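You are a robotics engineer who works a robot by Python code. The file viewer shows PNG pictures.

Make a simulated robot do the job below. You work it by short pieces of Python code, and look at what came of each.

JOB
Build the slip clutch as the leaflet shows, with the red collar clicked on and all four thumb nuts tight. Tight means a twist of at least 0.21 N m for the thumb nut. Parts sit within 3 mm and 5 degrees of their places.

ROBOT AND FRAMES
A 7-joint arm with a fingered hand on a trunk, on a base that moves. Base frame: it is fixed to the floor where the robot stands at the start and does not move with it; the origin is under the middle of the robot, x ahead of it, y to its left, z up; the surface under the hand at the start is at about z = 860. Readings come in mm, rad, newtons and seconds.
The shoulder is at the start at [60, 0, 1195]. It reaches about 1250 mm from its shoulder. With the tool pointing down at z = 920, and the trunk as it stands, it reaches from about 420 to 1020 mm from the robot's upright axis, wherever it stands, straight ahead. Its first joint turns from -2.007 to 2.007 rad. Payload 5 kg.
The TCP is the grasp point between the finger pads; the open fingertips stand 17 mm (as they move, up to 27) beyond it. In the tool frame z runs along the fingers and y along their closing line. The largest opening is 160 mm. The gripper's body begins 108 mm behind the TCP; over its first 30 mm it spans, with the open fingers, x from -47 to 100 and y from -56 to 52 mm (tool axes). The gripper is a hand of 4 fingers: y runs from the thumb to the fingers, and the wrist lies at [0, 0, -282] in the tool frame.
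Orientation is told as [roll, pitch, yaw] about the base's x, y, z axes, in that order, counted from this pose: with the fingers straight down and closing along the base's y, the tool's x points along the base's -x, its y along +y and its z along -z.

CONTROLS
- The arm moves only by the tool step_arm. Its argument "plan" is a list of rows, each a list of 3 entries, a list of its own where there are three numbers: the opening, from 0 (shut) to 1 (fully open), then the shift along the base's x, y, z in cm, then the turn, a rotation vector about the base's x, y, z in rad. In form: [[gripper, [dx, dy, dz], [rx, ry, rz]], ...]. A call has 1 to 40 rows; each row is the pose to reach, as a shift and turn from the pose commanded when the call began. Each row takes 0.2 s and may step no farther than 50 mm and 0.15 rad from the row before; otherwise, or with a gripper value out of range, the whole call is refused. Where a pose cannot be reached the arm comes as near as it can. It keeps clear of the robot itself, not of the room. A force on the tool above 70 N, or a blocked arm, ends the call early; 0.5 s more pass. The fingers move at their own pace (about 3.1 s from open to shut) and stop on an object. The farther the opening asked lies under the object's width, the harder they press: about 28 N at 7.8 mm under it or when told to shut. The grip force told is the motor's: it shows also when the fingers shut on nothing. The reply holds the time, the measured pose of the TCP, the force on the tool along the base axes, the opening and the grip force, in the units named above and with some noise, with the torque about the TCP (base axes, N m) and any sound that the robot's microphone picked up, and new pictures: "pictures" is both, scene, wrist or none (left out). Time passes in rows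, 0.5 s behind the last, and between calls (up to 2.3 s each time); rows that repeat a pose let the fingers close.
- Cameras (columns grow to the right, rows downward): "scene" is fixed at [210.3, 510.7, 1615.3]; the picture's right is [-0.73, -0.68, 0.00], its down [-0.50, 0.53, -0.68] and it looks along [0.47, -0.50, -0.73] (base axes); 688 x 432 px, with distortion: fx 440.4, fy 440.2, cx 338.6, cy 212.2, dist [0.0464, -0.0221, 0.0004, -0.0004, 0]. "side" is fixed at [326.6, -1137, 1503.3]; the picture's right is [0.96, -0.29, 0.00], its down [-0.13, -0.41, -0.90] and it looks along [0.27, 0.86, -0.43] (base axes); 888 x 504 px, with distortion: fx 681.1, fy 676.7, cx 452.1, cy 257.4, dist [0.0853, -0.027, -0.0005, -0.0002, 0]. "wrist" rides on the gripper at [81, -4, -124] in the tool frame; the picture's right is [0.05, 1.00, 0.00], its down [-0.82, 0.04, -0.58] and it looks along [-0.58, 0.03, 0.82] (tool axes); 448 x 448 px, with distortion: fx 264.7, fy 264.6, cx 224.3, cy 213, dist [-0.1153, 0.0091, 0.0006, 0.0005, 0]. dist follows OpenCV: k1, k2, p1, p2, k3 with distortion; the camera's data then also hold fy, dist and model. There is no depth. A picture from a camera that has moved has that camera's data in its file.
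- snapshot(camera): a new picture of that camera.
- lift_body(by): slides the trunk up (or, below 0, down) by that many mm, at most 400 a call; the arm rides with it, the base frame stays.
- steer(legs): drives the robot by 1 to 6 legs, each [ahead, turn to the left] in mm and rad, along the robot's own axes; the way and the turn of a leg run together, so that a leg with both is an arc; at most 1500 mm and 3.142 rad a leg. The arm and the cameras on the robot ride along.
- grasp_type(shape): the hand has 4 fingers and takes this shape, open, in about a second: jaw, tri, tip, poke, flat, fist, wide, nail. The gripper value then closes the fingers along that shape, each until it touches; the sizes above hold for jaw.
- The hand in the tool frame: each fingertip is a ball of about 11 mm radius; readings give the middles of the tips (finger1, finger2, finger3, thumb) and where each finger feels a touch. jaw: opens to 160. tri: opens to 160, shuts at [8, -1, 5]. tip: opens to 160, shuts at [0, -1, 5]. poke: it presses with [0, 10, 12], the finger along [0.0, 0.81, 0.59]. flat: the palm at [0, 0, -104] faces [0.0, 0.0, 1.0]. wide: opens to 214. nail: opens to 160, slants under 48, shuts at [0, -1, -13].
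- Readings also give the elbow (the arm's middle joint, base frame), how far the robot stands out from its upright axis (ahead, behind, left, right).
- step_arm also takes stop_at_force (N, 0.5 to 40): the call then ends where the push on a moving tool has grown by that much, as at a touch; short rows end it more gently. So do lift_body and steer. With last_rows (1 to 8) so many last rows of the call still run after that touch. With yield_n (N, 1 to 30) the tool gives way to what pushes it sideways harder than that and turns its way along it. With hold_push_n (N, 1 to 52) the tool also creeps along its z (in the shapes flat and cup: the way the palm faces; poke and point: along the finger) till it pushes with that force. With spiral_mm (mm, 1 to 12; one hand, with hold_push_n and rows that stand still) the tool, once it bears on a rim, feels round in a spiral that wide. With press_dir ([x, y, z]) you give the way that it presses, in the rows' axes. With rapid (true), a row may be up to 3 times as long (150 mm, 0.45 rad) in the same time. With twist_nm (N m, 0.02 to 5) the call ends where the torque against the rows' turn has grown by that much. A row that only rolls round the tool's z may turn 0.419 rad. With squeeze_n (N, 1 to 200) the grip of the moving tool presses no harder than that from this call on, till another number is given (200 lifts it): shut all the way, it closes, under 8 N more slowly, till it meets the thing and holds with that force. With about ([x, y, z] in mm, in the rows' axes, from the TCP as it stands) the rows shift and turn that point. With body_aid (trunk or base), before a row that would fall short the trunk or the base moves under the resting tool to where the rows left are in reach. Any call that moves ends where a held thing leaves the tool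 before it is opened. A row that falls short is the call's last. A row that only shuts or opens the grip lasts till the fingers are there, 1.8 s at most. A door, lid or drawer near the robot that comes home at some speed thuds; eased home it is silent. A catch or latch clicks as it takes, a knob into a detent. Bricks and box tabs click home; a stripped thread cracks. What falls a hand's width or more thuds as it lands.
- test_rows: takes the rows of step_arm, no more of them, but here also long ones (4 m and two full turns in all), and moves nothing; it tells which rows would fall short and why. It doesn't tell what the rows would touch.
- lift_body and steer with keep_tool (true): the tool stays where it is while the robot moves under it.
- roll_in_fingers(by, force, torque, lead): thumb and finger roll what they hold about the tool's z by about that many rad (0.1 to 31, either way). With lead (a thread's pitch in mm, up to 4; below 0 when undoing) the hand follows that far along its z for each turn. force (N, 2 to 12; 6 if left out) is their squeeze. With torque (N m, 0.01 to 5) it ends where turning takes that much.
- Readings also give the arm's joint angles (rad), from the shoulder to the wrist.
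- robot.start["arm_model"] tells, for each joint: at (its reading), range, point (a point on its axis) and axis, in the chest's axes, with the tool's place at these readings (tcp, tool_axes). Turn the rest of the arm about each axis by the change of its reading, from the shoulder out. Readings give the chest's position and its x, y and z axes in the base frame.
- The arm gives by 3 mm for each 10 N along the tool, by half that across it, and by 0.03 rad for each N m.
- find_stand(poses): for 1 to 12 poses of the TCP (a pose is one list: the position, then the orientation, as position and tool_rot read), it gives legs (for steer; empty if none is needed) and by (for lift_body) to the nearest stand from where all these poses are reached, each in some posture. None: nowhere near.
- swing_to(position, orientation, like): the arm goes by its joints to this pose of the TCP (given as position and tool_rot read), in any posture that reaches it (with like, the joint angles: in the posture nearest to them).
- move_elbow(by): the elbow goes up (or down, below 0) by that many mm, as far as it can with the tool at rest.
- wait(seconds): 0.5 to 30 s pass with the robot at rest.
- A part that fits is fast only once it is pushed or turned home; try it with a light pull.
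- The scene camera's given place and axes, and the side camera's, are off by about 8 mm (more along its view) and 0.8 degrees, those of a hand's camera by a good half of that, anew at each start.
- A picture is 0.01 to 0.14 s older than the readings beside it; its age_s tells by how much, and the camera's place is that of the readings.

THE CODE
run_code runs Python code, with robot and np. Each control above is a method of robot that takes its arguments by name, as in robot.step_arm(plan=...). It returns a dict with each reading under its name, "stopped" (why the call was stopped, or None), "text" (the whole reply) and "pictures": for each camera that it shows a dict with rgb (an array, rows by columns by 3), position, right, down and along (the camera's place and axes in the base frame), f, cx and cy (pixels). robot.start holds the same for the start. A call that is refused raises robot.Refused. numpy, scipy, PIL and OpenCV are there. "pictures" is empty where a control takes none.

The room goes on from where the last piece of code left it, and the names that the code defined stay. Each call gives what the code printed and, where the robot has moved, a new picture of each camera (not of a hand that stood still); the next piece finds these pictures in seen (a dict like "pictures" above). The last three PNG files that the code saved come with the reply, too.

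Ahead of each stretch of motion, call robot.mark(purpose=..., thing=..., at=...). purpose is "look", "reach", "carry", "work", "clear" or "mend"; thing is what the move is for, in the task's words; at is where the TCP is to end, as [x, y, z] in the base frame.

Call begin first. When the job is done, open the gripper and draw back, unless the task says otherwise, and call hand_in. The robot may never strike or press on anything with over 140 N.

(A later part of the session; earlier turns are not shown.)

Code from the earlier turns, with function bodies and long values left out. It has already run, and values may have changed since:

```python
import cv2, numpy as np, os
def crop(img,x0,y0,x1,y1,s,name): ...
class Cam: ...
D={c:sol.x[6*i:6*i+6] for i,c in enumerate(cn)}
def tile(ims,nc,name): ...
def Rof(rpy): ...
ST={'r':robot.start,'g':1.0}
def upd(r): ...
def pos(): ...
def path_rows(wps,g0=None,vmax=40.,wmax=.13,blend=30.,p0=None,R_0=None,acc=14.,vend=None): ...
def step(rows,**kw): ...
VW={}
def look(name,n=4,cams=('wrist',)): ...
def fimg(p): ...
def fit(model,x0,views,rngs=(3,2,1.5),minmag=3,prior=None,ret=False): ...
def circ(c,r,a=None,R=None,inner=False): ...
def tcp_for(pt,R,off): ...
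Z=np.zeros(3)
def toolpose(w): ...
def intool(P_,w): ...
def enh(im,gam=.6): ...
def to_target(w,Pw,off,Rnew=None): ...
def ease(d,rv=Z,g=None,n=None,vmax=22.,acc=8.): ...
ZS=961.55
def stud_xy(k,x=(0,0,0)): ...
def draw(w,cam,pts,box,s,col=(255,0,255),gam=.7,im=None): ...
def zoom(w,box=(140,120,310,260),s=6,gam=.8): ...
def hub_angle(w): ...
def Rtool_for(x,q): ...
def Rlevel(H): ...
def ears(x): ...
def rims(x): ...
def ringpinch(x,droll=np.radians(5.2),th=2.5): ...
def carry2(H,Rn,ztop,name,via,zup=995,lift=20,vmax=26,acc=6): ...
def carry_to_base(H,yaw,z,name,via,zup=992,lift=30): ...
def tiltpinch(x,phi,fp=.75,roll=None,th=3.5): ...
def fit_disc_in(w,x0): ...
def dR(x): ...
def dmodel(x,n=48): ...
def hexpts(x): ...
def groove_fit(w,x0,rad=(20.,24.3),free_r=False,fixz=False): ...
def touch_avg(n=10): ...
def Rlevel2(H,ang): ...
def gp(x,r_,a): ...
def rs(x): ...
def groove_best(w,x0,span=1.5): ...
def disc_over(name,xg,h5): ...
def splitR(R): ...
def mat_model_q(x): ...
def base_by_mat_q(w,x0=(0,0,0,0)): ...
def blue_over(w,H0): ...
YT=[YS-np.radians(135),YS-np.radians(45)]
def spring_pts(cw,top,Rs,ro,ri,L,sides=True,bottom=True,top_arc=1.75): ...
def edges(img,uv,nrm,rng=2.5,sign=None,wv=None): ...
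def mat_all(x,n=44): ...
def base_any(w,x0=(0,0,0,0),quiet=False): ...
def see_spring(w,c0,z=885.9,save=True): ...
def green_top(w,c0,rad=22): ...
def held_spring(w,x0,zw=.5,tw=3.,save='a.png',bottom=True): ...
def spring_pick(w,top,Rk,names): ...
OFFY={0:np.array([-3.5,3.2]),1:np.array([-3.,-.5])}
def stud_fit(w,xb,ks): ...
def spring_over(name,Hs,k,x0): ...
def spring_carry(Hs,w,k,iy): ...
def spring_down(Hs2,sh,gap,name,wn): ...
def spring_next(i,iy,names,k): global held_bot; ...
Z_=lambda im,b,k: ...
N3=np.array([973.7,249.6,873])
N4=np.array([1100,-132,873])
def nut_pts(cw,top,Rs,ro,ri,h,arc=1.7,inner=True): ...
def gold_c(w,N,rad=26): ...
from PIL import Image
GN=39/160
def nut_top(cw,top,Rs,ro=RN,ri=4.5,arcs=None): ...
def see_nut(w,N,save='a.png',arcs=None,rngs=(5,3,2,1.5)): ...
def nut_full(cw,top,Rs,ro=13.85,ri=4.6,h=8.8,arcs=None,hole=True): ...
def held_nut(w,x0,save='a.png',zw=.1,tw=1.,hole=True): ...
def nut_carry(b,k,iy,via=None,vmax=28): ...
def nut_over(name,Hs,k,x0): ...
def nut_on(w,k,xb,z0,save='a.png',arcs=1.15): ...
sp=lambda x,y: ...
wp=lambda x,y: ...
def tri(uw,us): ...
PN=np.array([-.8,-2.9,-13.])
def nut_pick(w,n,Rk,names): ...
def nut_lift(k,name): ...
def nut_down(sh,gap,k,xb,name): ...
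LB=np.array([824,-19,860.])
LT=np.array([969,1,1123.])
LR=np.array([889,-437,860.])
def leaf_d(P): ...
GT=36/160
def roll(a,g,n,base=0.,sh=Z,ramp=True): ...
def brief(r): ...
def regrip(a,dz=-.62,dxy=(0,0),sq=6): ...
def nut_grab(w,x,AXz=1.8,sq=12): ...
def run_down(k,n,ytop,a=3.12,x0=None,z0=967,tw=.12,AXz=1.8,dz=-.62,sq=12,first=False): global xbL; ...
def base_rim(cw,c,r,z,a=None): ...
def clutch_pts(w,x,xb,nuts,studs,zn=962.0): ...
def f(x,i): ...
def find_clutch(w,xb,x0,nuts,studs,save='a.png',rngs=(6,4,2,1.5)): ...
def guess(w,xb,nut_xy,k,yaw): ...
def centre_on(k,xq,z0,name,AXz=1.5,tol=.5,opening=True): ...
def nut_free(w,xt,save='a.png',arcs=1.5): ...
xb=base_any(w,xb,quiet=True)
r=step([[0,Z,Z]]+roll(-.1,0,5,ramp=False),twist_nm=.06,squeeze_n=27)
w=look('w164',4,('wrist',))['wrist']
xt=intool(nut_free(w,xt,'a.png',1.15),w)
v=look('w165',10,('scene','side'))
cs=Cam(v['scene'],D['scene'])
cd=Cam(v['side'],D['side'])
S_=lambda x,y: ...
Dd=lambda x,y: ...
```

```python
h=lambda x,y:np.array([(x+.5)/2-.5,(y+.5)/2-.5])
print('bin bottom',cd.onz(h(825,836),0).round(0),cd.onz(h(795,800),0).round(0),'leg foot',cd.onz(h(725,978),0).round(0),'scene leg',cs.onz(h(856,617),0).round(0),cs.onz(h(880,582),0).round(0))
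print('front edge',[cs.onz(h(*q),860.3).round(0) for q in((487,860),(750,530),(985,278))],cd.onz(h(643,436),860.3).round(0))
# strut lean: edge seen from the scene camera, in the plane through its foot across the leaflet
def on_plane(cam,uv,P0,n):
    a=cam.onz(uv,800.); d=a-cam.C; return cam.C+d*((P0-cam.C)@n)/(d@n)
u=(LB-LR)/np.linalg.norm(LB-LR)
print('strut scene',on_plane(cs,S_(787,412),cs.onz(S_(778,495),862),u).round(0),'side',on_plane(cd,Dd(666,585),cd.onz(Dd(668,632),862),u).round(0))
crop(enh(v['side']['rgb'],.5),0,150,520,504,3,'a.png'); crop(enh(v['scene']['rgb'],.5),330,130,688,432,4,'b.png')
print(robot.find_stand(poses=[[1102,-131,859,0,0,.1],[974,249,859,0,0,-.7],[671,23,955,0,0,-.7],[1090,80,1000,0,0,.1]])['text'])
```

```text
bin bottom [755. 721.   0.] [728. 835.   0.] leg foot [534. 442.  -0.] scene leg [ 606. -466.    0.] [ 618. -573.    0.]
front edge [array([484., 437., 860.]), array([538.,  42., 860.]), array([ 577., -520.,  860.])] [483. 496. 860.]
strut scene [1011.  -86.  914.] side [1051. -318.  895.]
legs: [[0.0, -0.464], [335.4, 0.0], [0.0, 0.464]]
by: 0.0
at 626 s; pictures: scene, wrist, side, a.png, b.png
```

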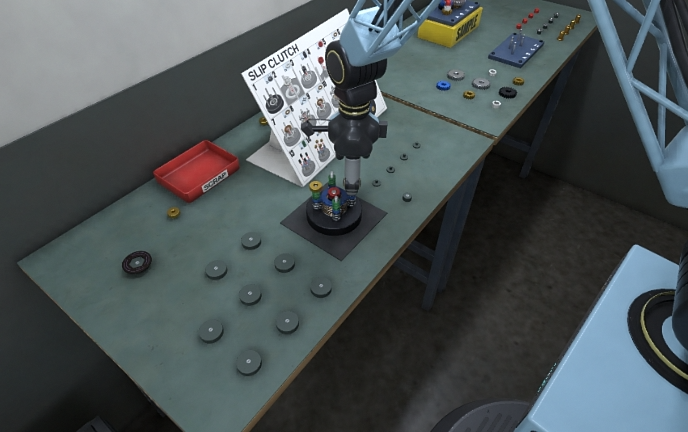

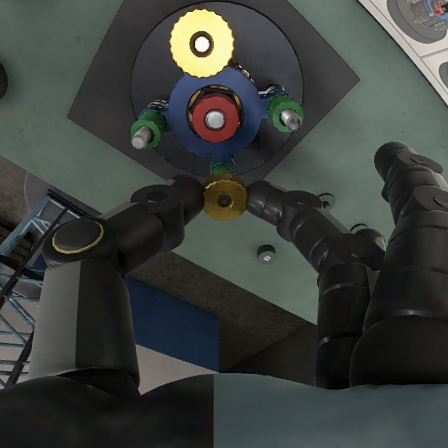

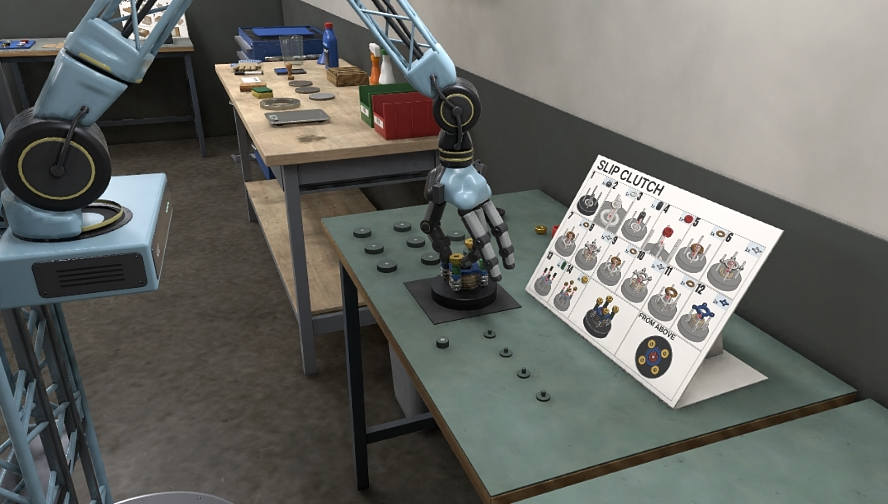

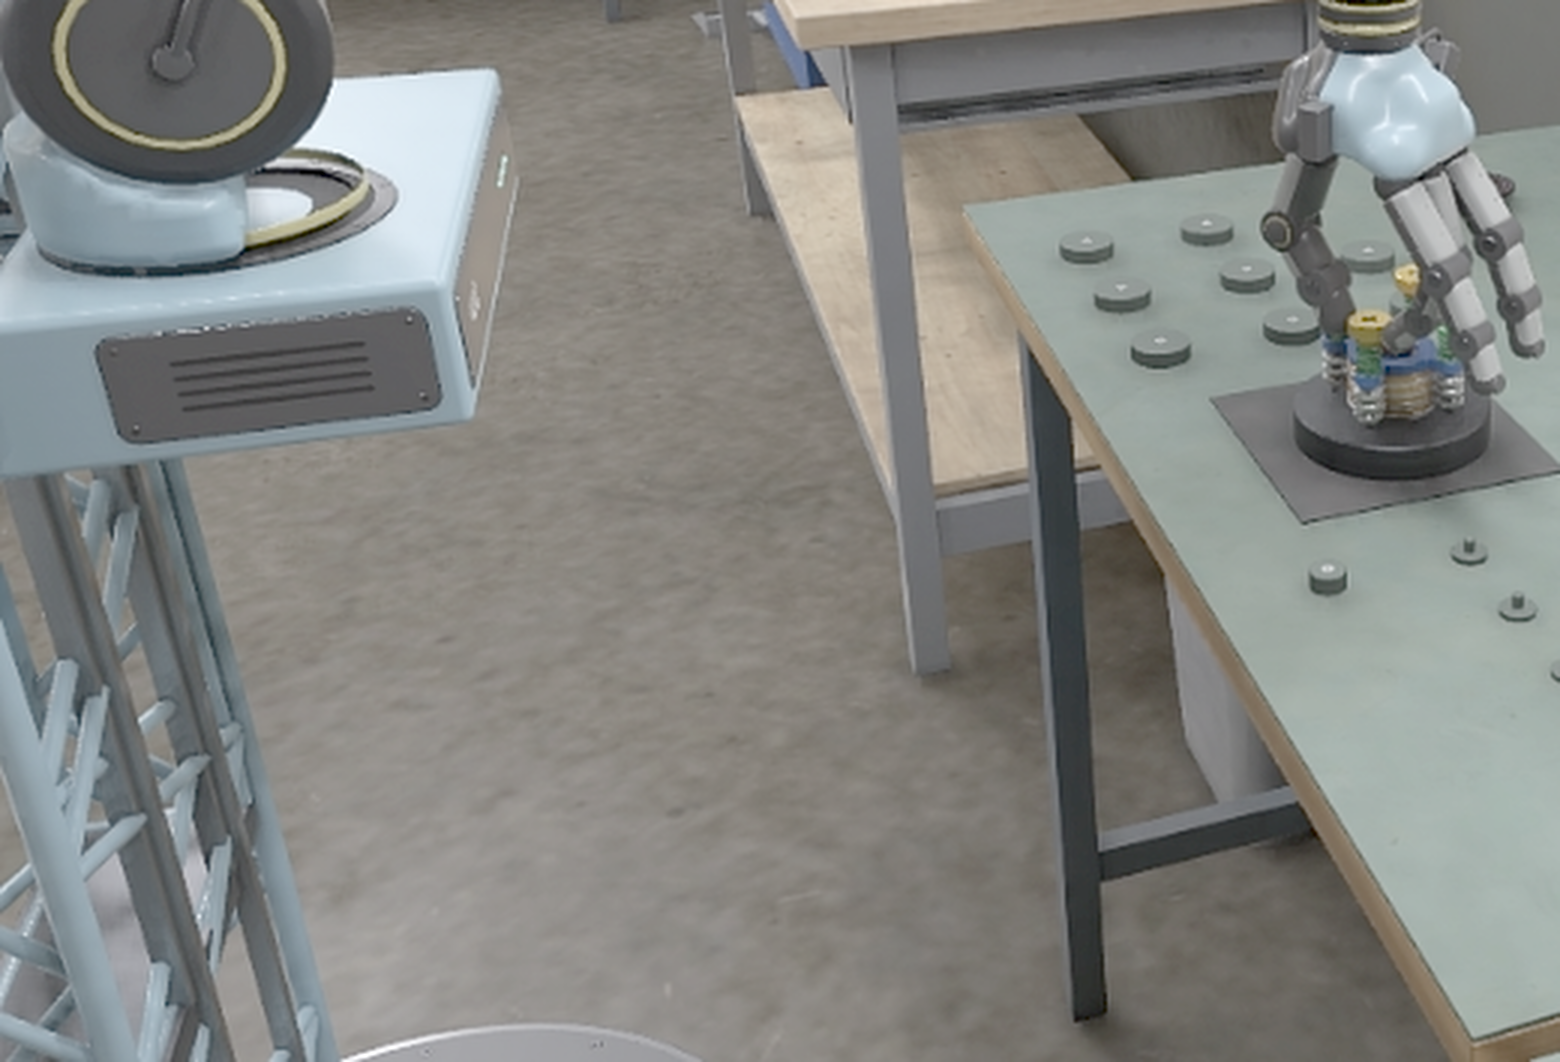

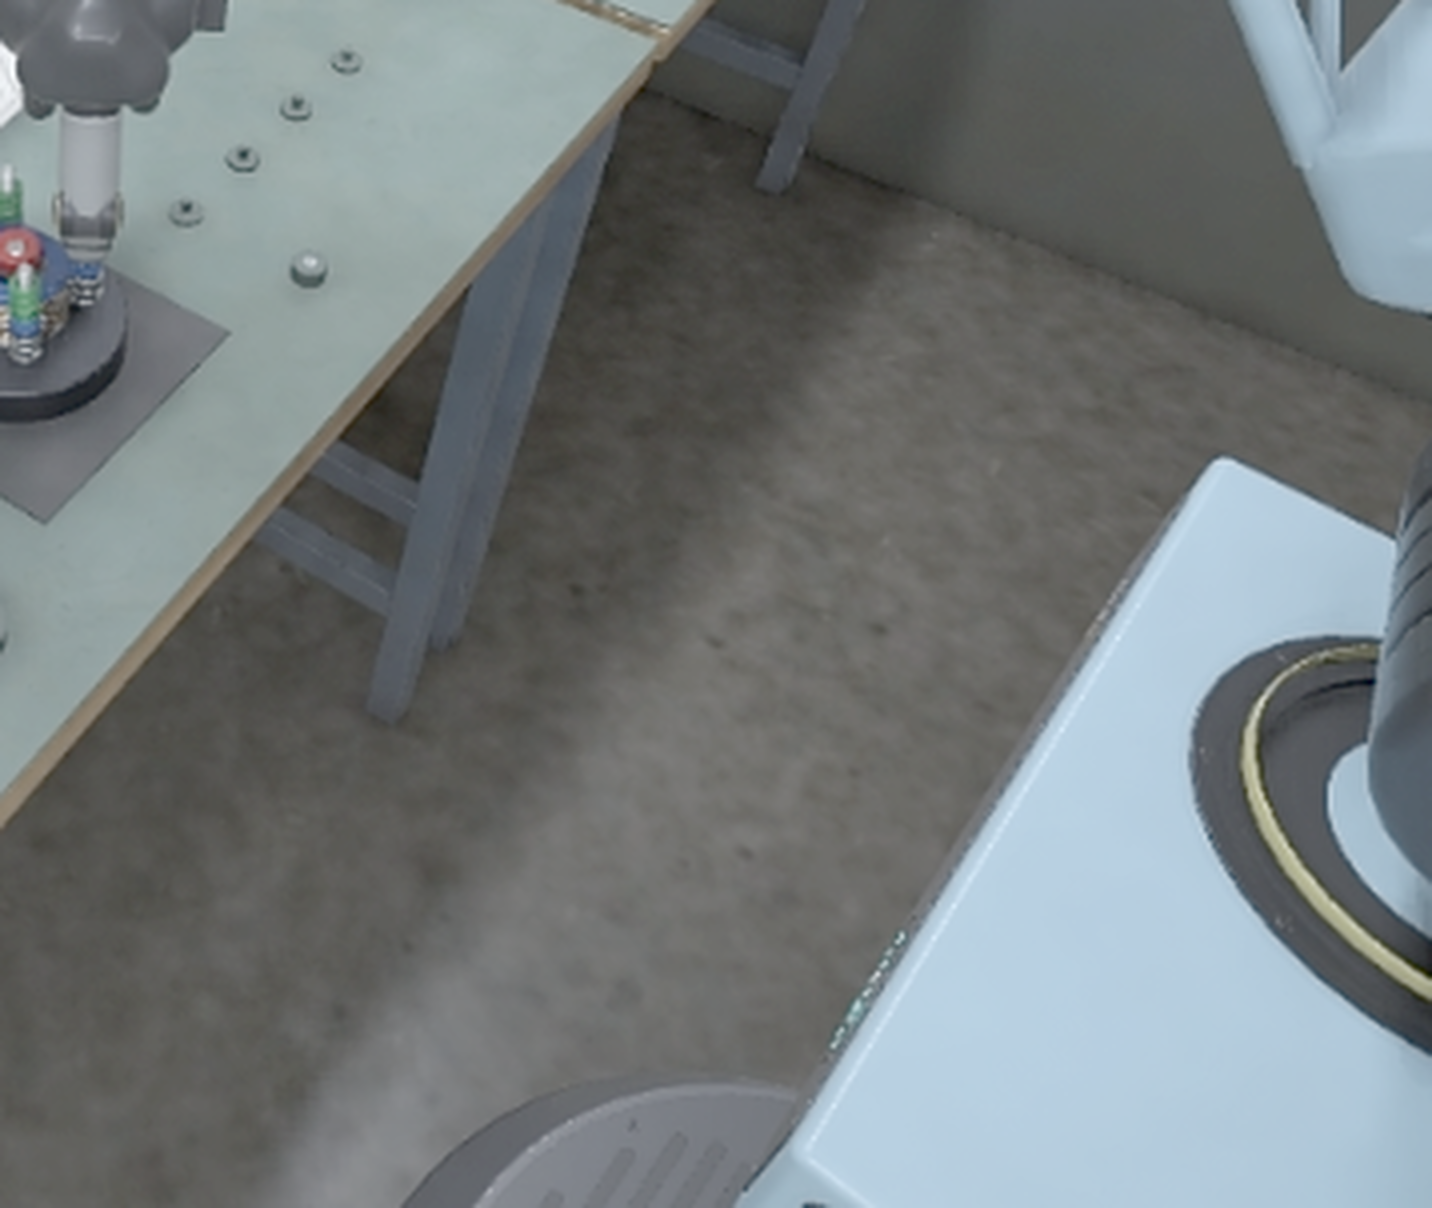

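```python
print(robot.find_stand(poses=[[1102,-131,859,0,0,.1]])['text'])
nL=np.cross(LR-LB,LT-LB); nL/=np.linalg.norm(nL)
def hidden(C,P):
    t=((LB-C)@nL)/((P-C)@nL)
    if not 0<t<1: return False
    q=C+t*(P-C)-LB; c=np.linalg.lstsq(np.c_[LR-LB,LT-LB],q,rcond=None)[0]; return (0<c).all() and (c<1).all()
cand=[]
for k,vv in VW.items():
    w=vv.get('wrist')
    if w is None: continue
    cw=Cam(w,D['wrist'])
    for nm,P0,P1 in (('L',np.array([1024,-84,862.]),np.array([985,-90,1020.])),('R',np.array([1060,-317,862.]),np.array([1021,-323,1020.]))):
        Ps=np.array([P0+(P1-P0)*t for t in np.linspace(0,1,9)]); uv=cw.proj(Ps); fr=(Ps-cw.C)@np.array(w['along'])/np.linalg.norm(Ps-cw.C,axis=1)
        ok=[(5<q[0]<443 and 5<q[1]<375 and f_>.6 and not hidden(cw.C,P)) for q,P,f_ in zip(uv,Ps,fr)]
        if sum(ok)>=4: cand.append((sum(ok),k,nm,np.round(cw.C).tolist(),np.round(uv[4]).tolist()))
for c in sorted(cand,reverse=True)[:14]: print(c)
```

```text
legs: [[300.0, 0.0]]
by: 0.0
(np.int64(5), 'w102', 'L', [749.0, 404.0, 1023.0], [341.0, 372.0])
(np.int64(4), 'w103', 'L', [747.0, 400.0, 989.0], [347.0, 383.0])
at 626 s; pictures: scene, wrist, side
```

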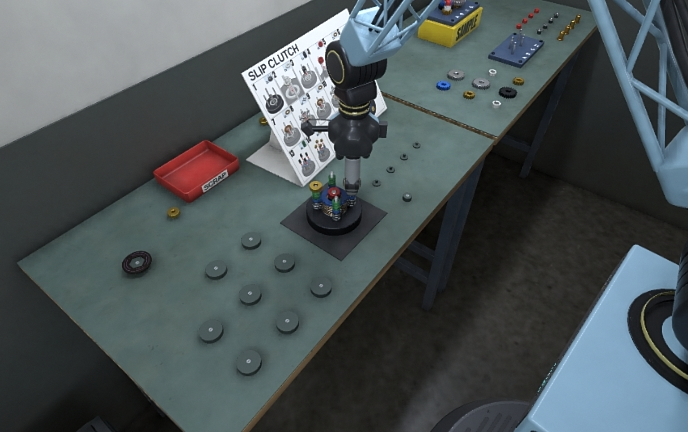

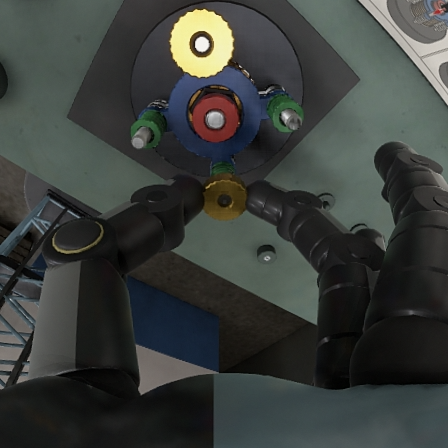

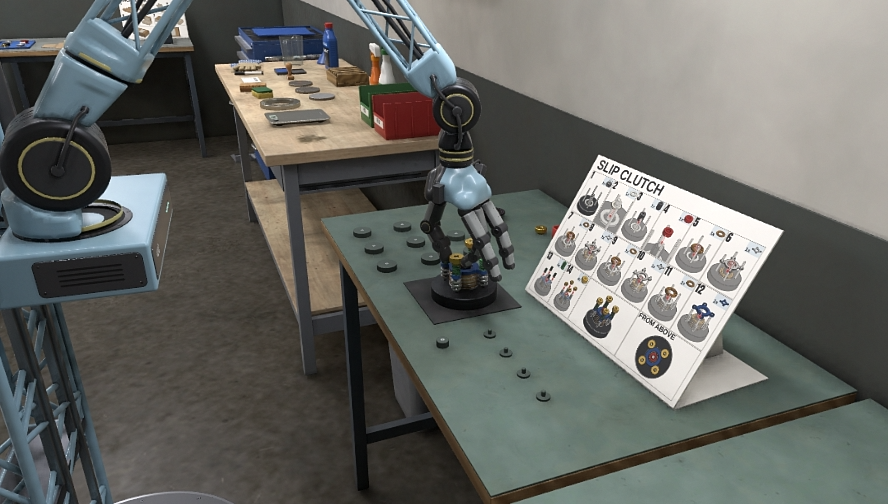

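```python
v=look('w166',12,('scene','side')); sc=v['scene']['rgb']
def cr(img,c,h_,s): 
    c=np.round(c).astype(int); return cv2.resize(img[max(c[1]-h_,0):c[1]+h_,c[0]-h_:c[0]+h_],None,fx=s,fy=s,interpolation=cv2.INTER_LANCZOS4)
ims=[cr(sc,(173,212),14,12),cr(sc,(263,121),14,12),cr(VW['r0']['scene']['rgb'],(431,171),14,12),cr(sc,(469,94),14,12),cr(sc,(518,81),14,12),cr(sc,(570,27),21,8),cr(v['side']['rgb'],(540,229),14,12),cr(VW['w148']['wrist']['rgb'],(193,332),14,12)]
tile(ims,4,'d.png')
for q in ((469,94),(518,81),(570,27)): print(cs.onz(np.array(q,float),868).round(0))
w=VW['w102']['wrist']; Image.fromarray(zoom(w,(200,250,448,448),5)).save('e.png')
```

```text
[ 743. -666.  868.]
[ 668. -839.  868.]
[  712. -1333.   868.]
at 626 s; pictures: d.png, e.png
```

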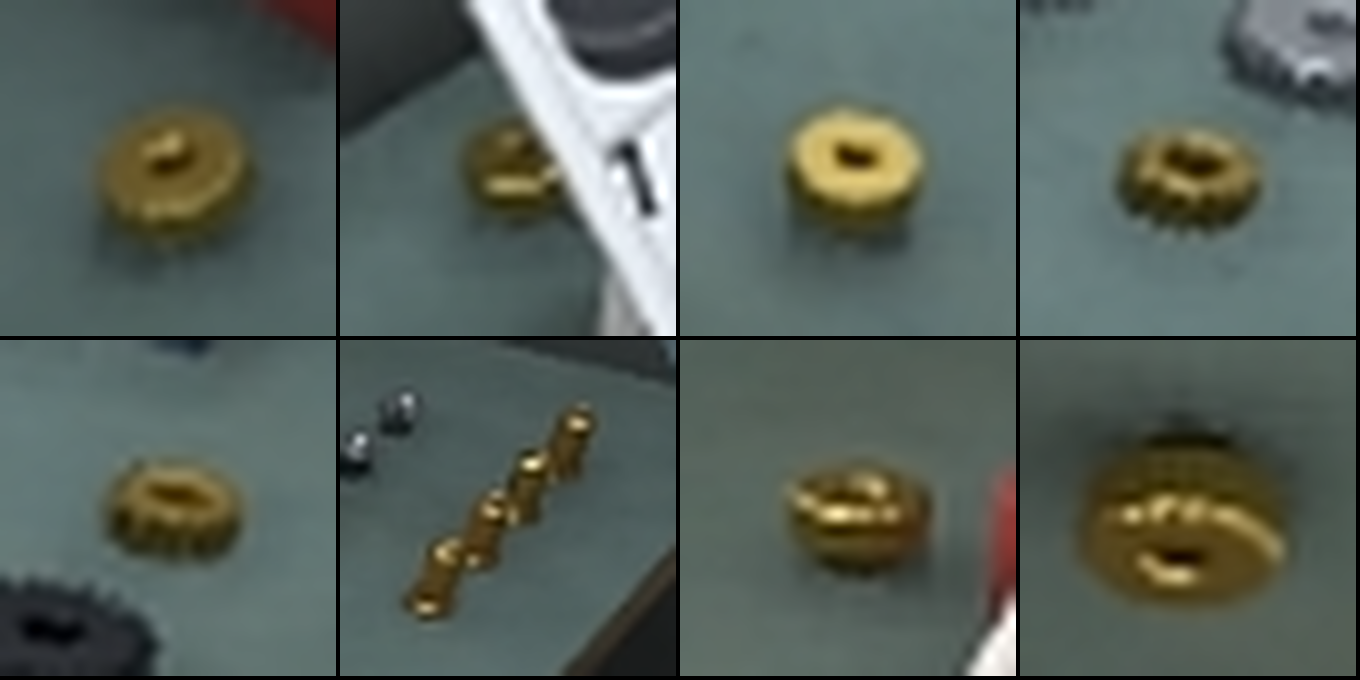

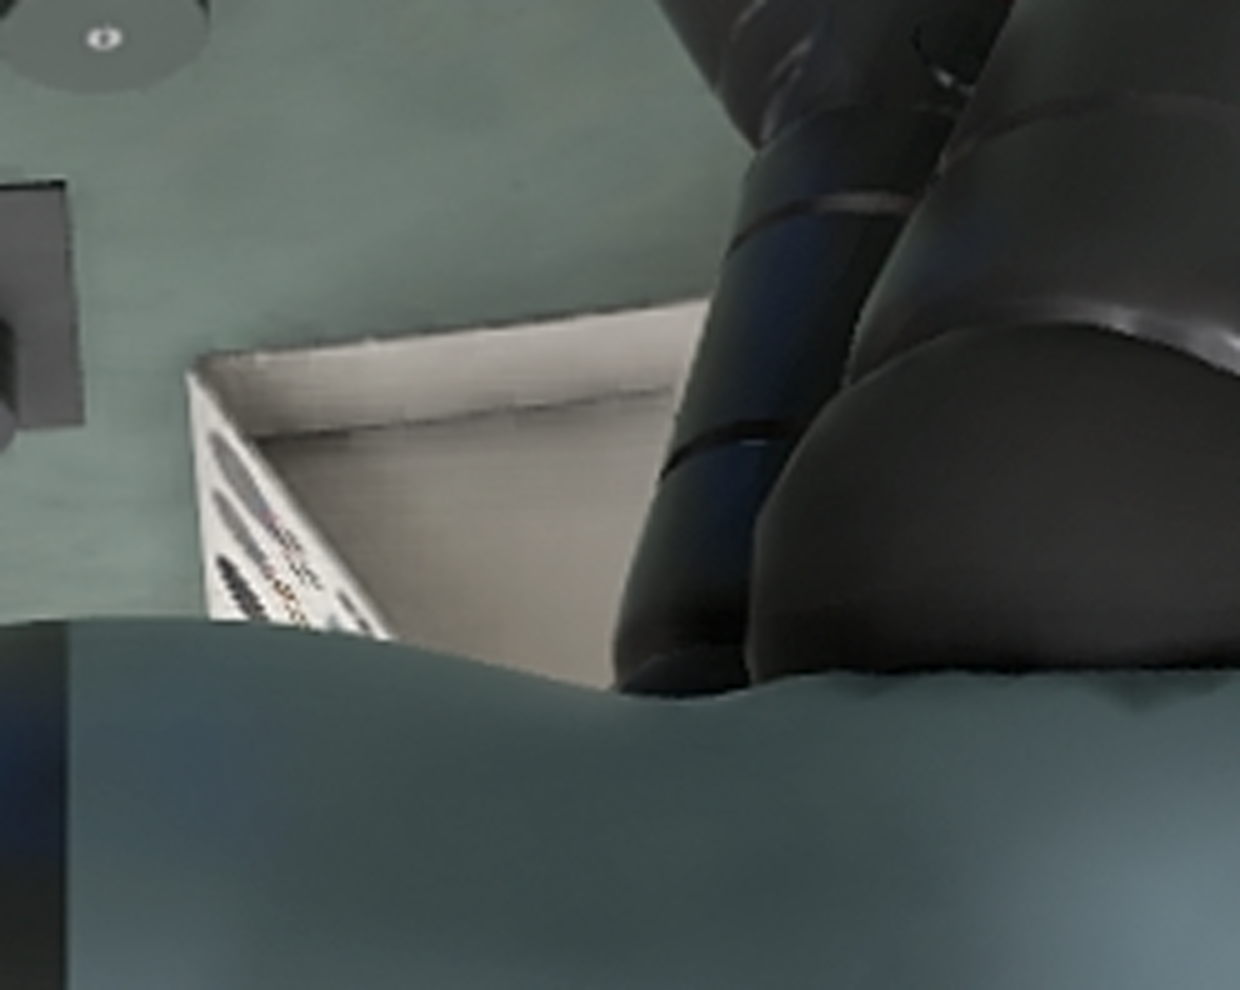

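```python
p=pos()
robot.mark(purpose='clear',thing='thumb nut',at=[p[0],p[1],1000])
r=step([[GT,Z,Z]]+ease([0,0,37],g=GT,vmax=14,acc=6)); brief(r)
w=look('w167',4,('wrist',))['wrist']; xb=base_any(w,xb,quiet=True); xc=find_clutch(w,xb,xb[:3]+np.r_[-.9,-1.2,0],{0:962,2:962.5},[1,3],None)
Rk=Rof([0,0,np.radians(-52)]); top=np.array([974.,248.8,874.3])+np.r_[-3,0,0]; tc=tcp_for([top[0],top[1],872],Rk,PN); print(tc)
robot.mark(purpose='reach',thing='thumb nut',at=list(tc))
r=upd(robot.grasp_type(shape='nail')); ST['g']=1.0
rows=path_rows([([tc[0]-215,tc[1]-1,1000],Rk,GN)],g0=GN,vmax=36,acc=10); print(len(rows))
r=step(rows); brief(r)
r=upd(robot.steer(legs=[[215,0]])); print(r['text'])
v=look('w168',6,('wrist','side')); w=v['wrist']; Image.fromarray(zoom(w,(60,230,300,390),6)).save('d.png')
```

```text
None 628.9 [672.8, -31.1, 1001.9] yaw -140.1 F [0.0, -0.3, -0.2] Tz 0.0 w 36.3 0.1 None
clutch [-4.28  1.84] 0.57 against mat [-0.92 -0.95] 0.42 0.23 156
[972.79 251.22 859.  ]
15
None 633.3 [756.5, 252.0, 1001.0] yaw -52.3 F [0.4, -0.4, 0.1] Tz 0.02 w 37.9 0.0 None
time_s: 635.4
position: [977.8, 248.5, 1000.8]
tool_rot: [0.0, 0.0, -0.913]
wrist_force: [0.1, -0.9, -0.2]
wrist_torque: [-0.02, -0.04, 0.0]
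grip_width: 38.2
gripper_force: 0.0
shape: nail
fingertips: [[30.0, 125.6, -14.8], [0.0, 30.4, -12.2], [-30.7, 123.9, -13.0], [0.3, -32.3, -13.9]]
joint angles: [-0.279, 0.716, 0.098, 1.55, -0.082, 0.88, -0.258]
elbow: [624.3, 101.9, 1542.5]
trunk travel left (down, up): [-550.0, 440.0]
robot x, y, heading: [218.7, -1.5, -0.007]
stands out: [891.0, 310.0, 369.0, 350.0]
chest position: [219.5, -0.4, 1193.6]
chest axes: [[1.0, -0.0028, 0.0001], [0.0028, 1.0, -0.0001], [-0.0001, 0.0001, 1.0]]
at 635 s; pictures: scene, wrist, side, d.png
```

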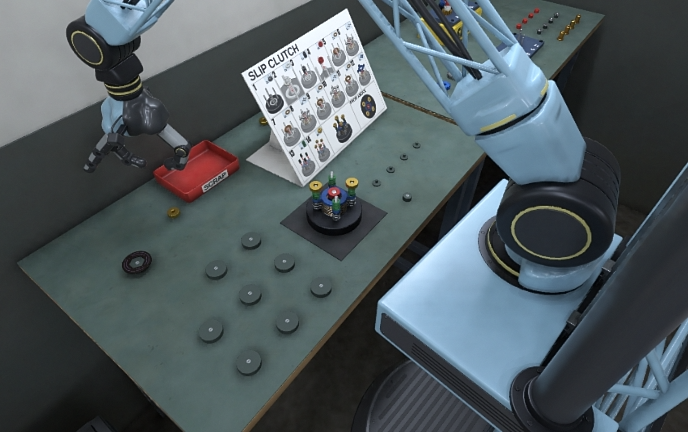

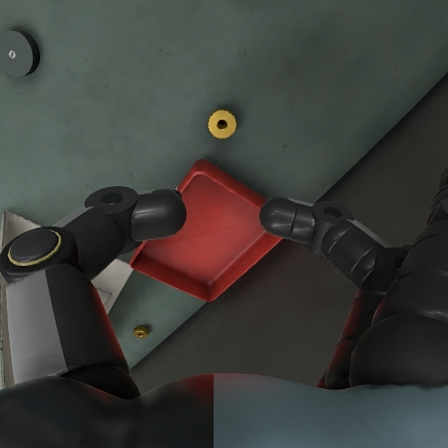

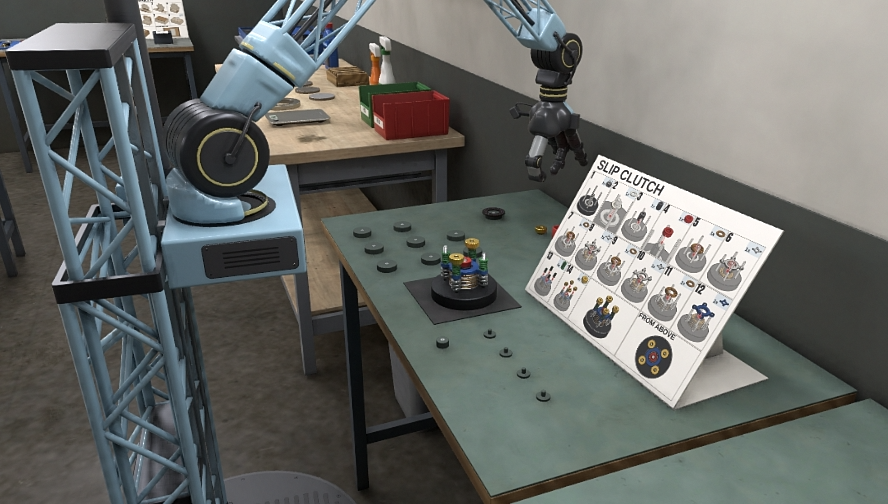

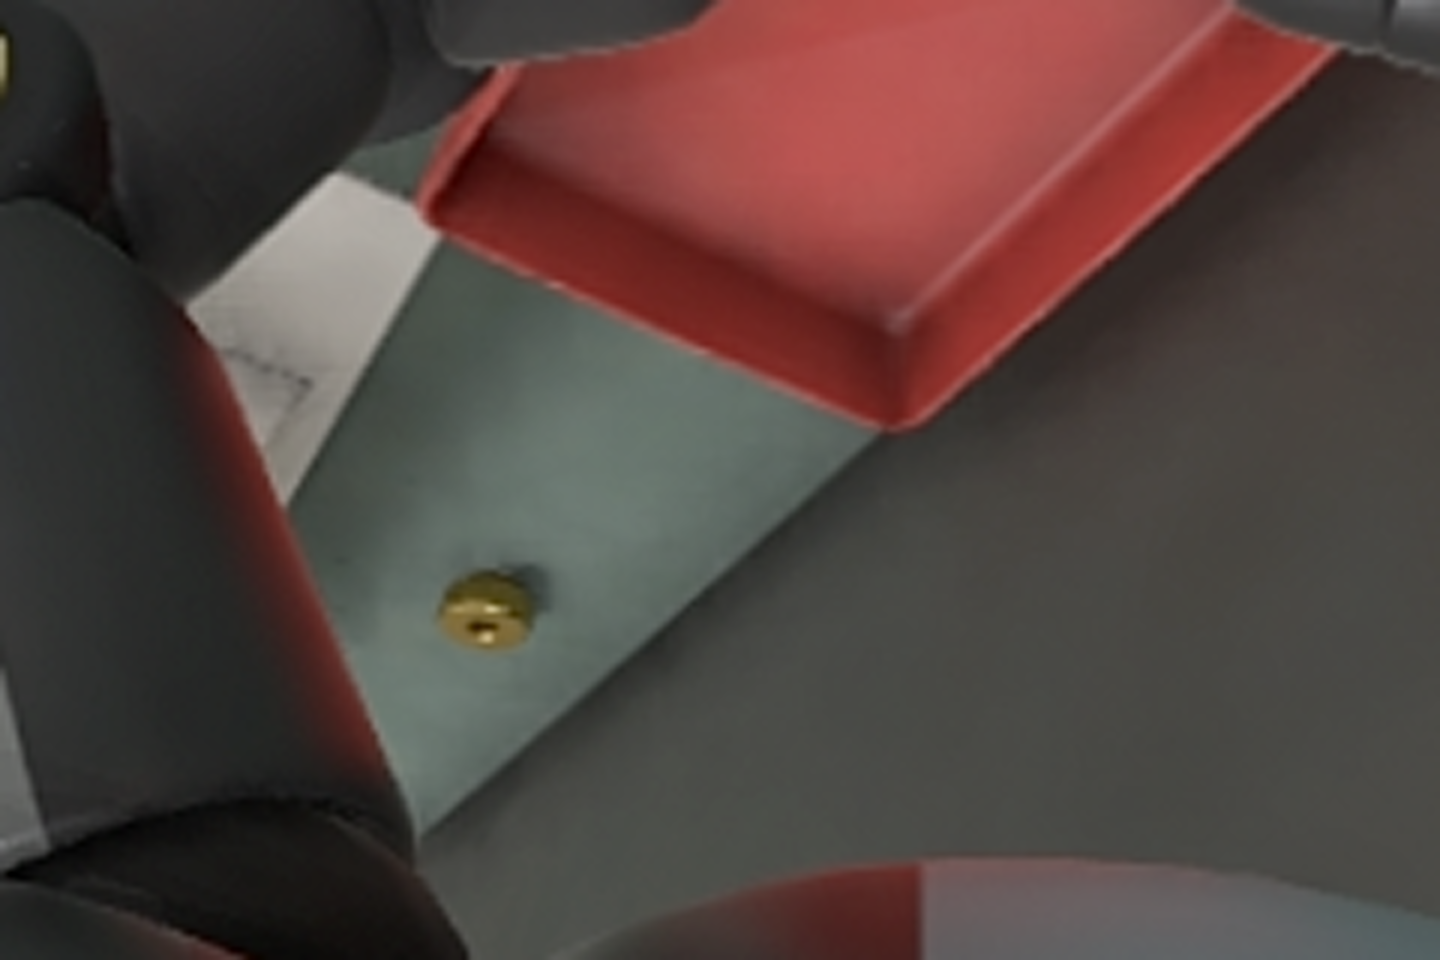

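```python
cw=Cam(w,D['wrist']); W_=lambda x,y:np.array([60+(x+.5)/6-.5,230+(y+.5)/6-.5])
print('N4',cw.onz(W_(485,627),874.3),'gusset foot',cw.onz(W_(312,381),862),'foot edge',cw.onz(W_(441,232),862),cw.onz(W_(287,505),862))
G0=cw.onz(W_(312,381),862); print('gusset edge',on_plane(cw,W_(262,447),G0,u))
print('back edge',cw.onz(W_(880,430),860.3),cw.onz(W_(420,835),860.3),cw.onz(np.array([446.,72]),860.3))
n3=see_nut(w,gold_c(w,top),None)
d,rv=to_target(w,n3,np.r_[PN[:2],21],Rk); print(d,rv)
r=step(ease(d,rv,vmax=30,acc=9)); brief(r)
r=upd(robot.wait(seconds=.5)); brief(r)
w=look('w169',4,('wrist',))['wrist']; n3=see_nut(w,n3)
```

```text
N4 [1103.27 -135.69  874.3 ] gusset foot [1012.75  -76.14  862.  ] foot edge [1011.08    2.25  862.  ] [1033.27 -138.05  862.  ]
gusset edge [1007.04  -77.03  886.03]
back edge [1142.97    9.9   860.3 ] [1173.04 -325.01  860.3 ] [1104.64  440.29  860.3 ]
nut [972.89 250.73  13.63   4.76] 0.11 64 in tool [  5.59  -4.52 125.64]
[  -5.33    4.09 -104.64] [-0.   -0.    0.01]
None 637.1 [971.0, 252.7, 895.9] yaw -52.1 F [-0.6, 0.5, 0.1] Tz 0.0 w 38.2 0.1 None
None 637.6 [971.1, 252.7, 896.2] yaw -52.1 F [0.2, 0.5, -0.3] Tz -0.01 w 38.2 0.0 None
nut [971.56 250.93  13.64   4.84] 0.17 64 in tool [-1.62 -2.07 20.02]
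at 638 s; pictures: scene, wrist, side, a.png
```

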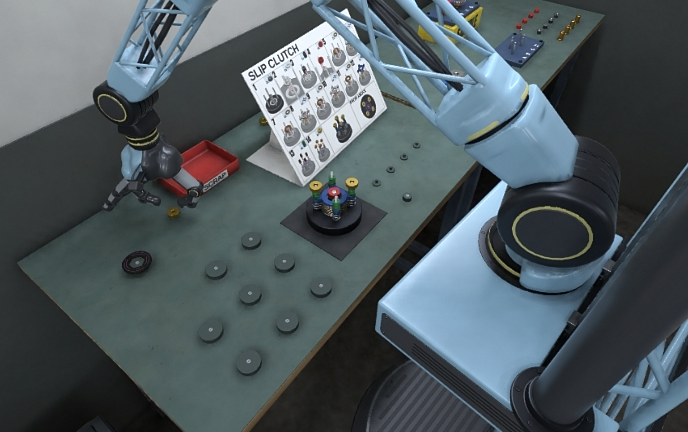

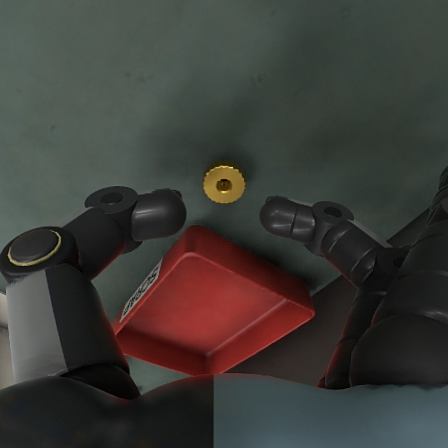

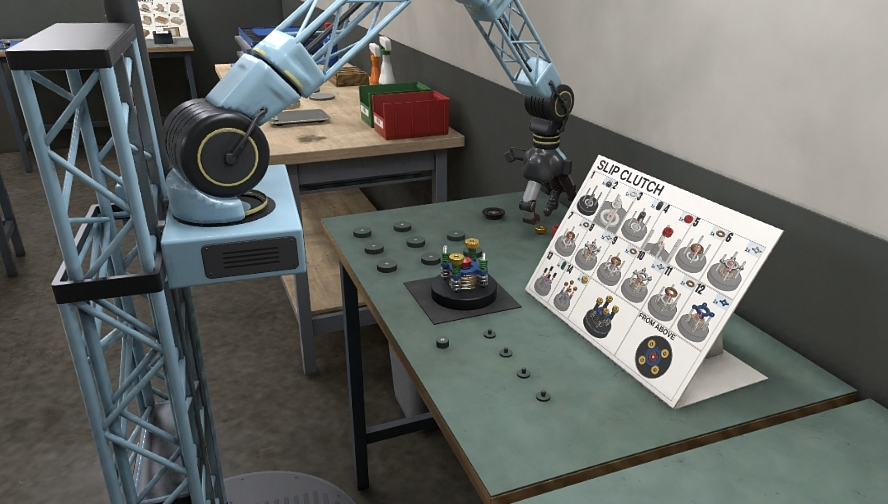

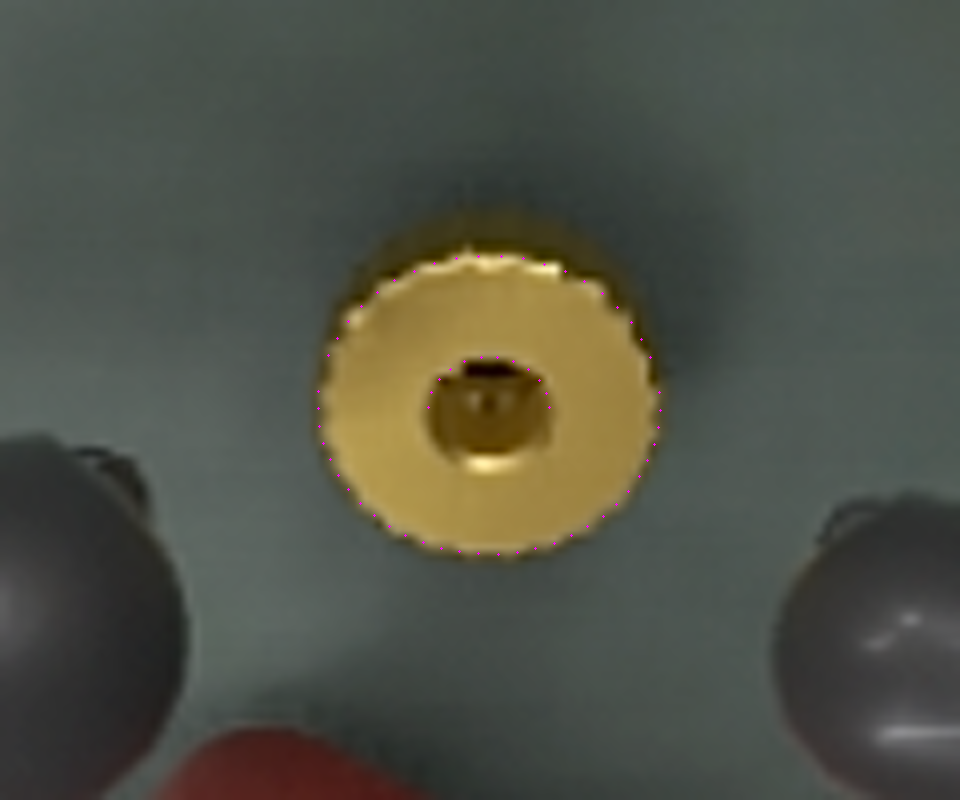

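```python
w=nut_pick(w,n3,Rk,['w170','w171'])
w,(Hn,bot,Rs,pts)=nut_lift(1,'w172')
```

```text
move [  1.11  -0.1  -31.02]
{'stopped': None, 'time_s': 639.3, 'position': [973.9, 253.7, 865.8], 'tool_rot': [0.002, 0.0, -0.901], 'wrist_force': [0.2, 0.0, 0.5], 'wrist_torque': [-0.01, -0.02, 0.0], 'grip_width': 38.2, 'gripper_force': 0.0}
nut [972.67 249.74  13.83   5.  ] 0.18 63 in tool [-1.37 -2.92 -8.54]
{'stopped': None, 'time_s': 640.3, 'position': [974.3, 251.4, 860.1], 'tool_rot': [-0.003, -0.001, -0.902], 'wrist_force': [0.5, 0.2, -0.9], 'wrist_torque': [-0.01, 0.03, -0.02], 'grip_width': 38.2, 'gripper_force': 0.1}
None
{'stopped': None, 'time_s': 642.7, 'position': [976.2, 253.0, 861.2], 'tool_rot': [0.022, 0.0, -0.9], 'wrist_force': [1.1, 3.1, 5.8], 'wrist_torque': [0.47, -0.49, 0.0], 'grip_width': 22.2, 'gripper_force': 6.8}
[[29.9, 111.6, -3.6], [0.6, 21.6, -11.7], [-29.6, 111.2, -4.5], [0.0, -25.3, -13.6]] [[30.4, 110.8, 4.0], [-0.5, 13.7, -11.8], [-30.1, 111.7, 3.7], [0.5, -14.2, -14.0]]
nut [973.65 249.24  14.16   4.83] 0.18 54 in tool [ -1.82  -3.64 -12.75]
{'stopped': None, 'time_s': 644.0, 'position': [974.5, 252.5, 891.3], 'tool_rot': [-0.002, 0.0, -0.899], 'wrist_force': [0.5, 0.5, -0.2], 'wrist_torque': [0.0, 0.01, 0.01], 'grip_width': 22.1, 'gripper_force': 7.0}
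[[29.4, 100.7, 3.1], [0.6, 21.6, -11.7], [-30.5, 106.0, 0.0], [0.0, -25.3, -13.6]] [None, [-0.5, 13.0, -11.9], None, [1.2, -15.3, -14.5]]
held nut [ -0.22  -3.67 -14.6 ] [-1.19 -0.94] 0.17 76 bottom in tool [-0.45 -3.96 -0.6 ] axis [0.46 1.46]
at 644 s; pictures: scene, wrist, side, b.png, a.png
```

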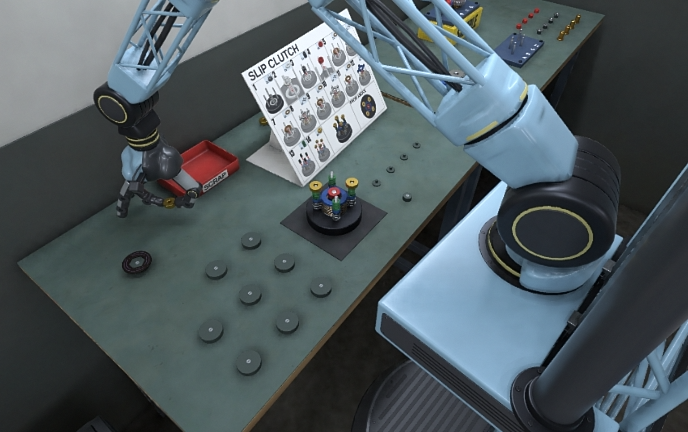

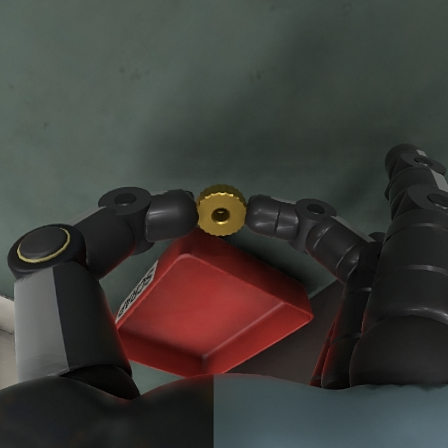

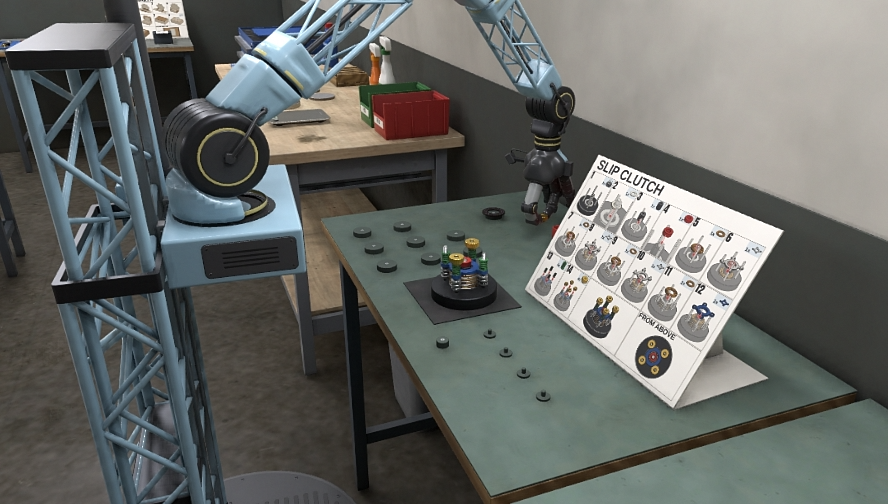

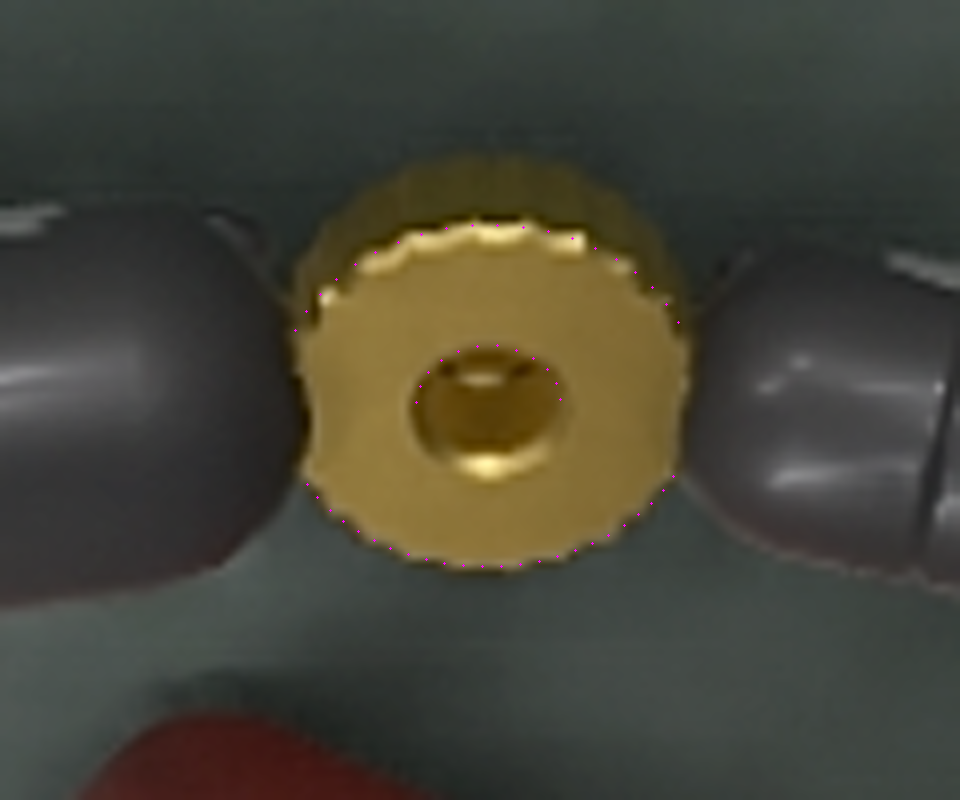

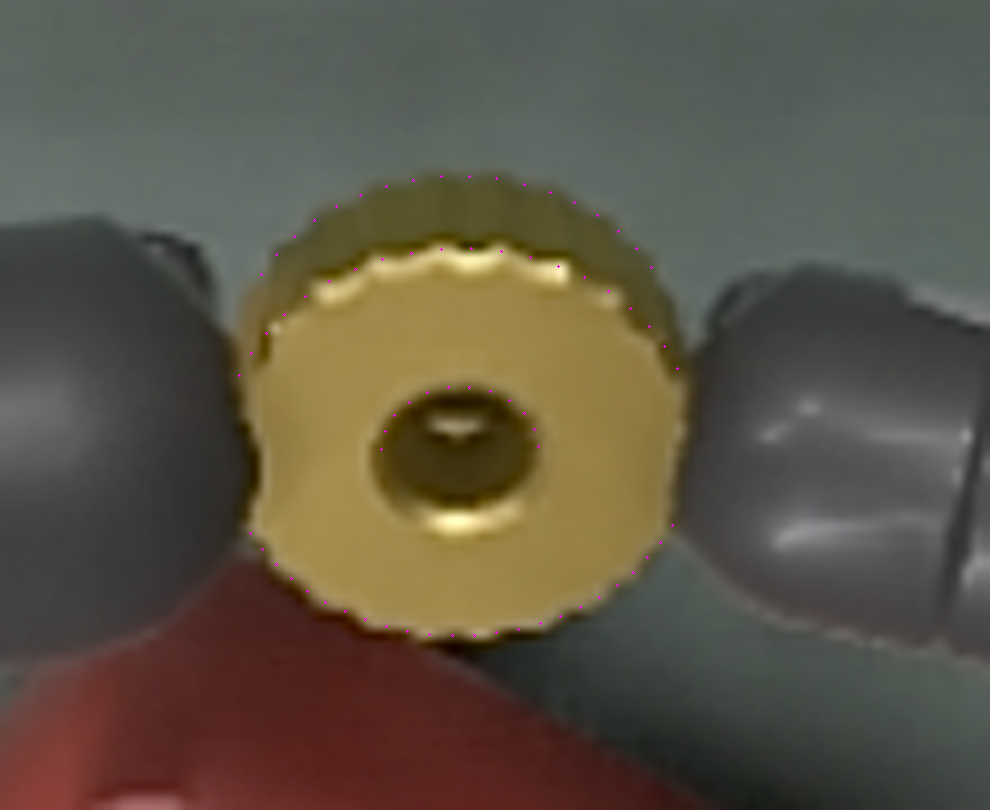

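```python
CM=np.r_[-1.0,-.5,np.radians(.4)]
def nut_over2(name,Hs,k,x0,nuts,studs,collar=True):
    v=look(name,5,('wrist','side')); w=v['wrist']; cw=Cam(w,D['wrist'])
    xb=base_any(w,x0); Hn,bot,Rs,pts=held_nut(w,Hs,zw=.7,tw=3.,save=None)
    def f(x,i):
        o=clutch_pts(w,x,xb,nuts,studs); 
        if not collar: o=[q[:-24] for q in o]
        uv=cw.proj(o[0]); m=vis(uv); return [q[m] for q in o] if False else o
    x0_=xb[:3]+CM; P0=clutch_pts(w,x0_,xb,nuts,studs); m=vis(cw.proj(P0[0]),w)
    if not collar: m[-24:]=False
    f=lambda x,i:[q[m] for q in clutch_pts(w,x,xb,nuts,studs)]
    xc,e,n=fit(f,x0_,[(fimg(w),cw)],(3,2,1.5),minmag=4,prior=lambda x:np.r_[(x[2]-x0_[2])*100])
    print('clutch against mat',xc[:2]-xb[:2],np.degrees(xc[2]-xb[2]).round(2),round(e,2),n)
    s=stud_xy(k,xc); s2=stud_xy(k,x0_); sh=s-bot[:2]; gap=bot[2]-ZS-xb[3]; p_,R_=toolpose(w); print('shift',sh,'by mat',s2-bot[:2],'gap',round(gap,1))
    tops=np.concatenate([circ(np.r_[stud_xy(k,xc),z+xb[3]],r_,np.linspace(0,6.28,20))[0] for z,r_ in ((ZS,3.4),(948,4),(926,4))]+[f(xc,0)[0]])
    bx=np.array([110,10,340,320]); im=draw(w,cw,pts,bx,4); Image.fromarray(draw(w,cw,tops,bx,4,(0,255,255),im=im)).save('a.png')
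    crop(v['side']['rgb'],425,205,510,305,9,'b.png')
    return Hn,sh,s2-bot[:2],gap,xb,xc
def vis(uv,w=None):
    # outside the fingers and the held nut (nail shape)
    u_,v_=uv[:,0],uv[:,1]
    return ~((v_>183)&(v_<245))&(u_>3)&(u_<445)&(v_>3)&~((v_>=245)&((u_<135)|(u_>305)))
p=pos()
nut_carry(intool(bot,w),1,1,via=[([p[0]-45,p[1]-25,950],None,0),([745,80,992],Rof([0,0,YT[1]]),0)])
Hn,sh,shm,gap,xb,xc=nut_over2('w173',Hn,1,np.r_[OFFY[1],0,0],{0:962.3,2:962.3},[3],collar=False)
```

```text
{'stopped': None, 'time_s': 648.7, 'position': [670.9, 27.4, 966.2], 'tool_rot': [0.002, -0.003, -0.698], 'wrist_force': [0.6, 0.5, -0.7], 'wrist_torque': [0.0, -0.02, 0.04], 'grip_width': 22.3, 'gripper_force': 7.0}
[[29.4, 100.7, 3.1], [0.4, 21.1, -12.2], [-30.5, 106.0, 0.0], [0.0, -25.3, -13.6]] [None, [-0.2, 11.9, -12.4], None, [0.7, -14.3, -14.5]]
mat [-2.78  0.19  0.31] 0.05 0.1 98 [40 16 15 26]
held nut [ -0.4   -3.55 -14.74] [-3.06 -0.94] 0.2 65 bottom in tool [-0.63 -4.29 -0.76] axis [1.09 3.03]
clutch against mat [-0.52 -0.93] 0.81 0.31 62
shift [ 0.18 -0.8 ] by mat [-0.13 -0.15] gap 4.5
at 649 s; pictures: scene, wrist, side, a.png, b.png
```

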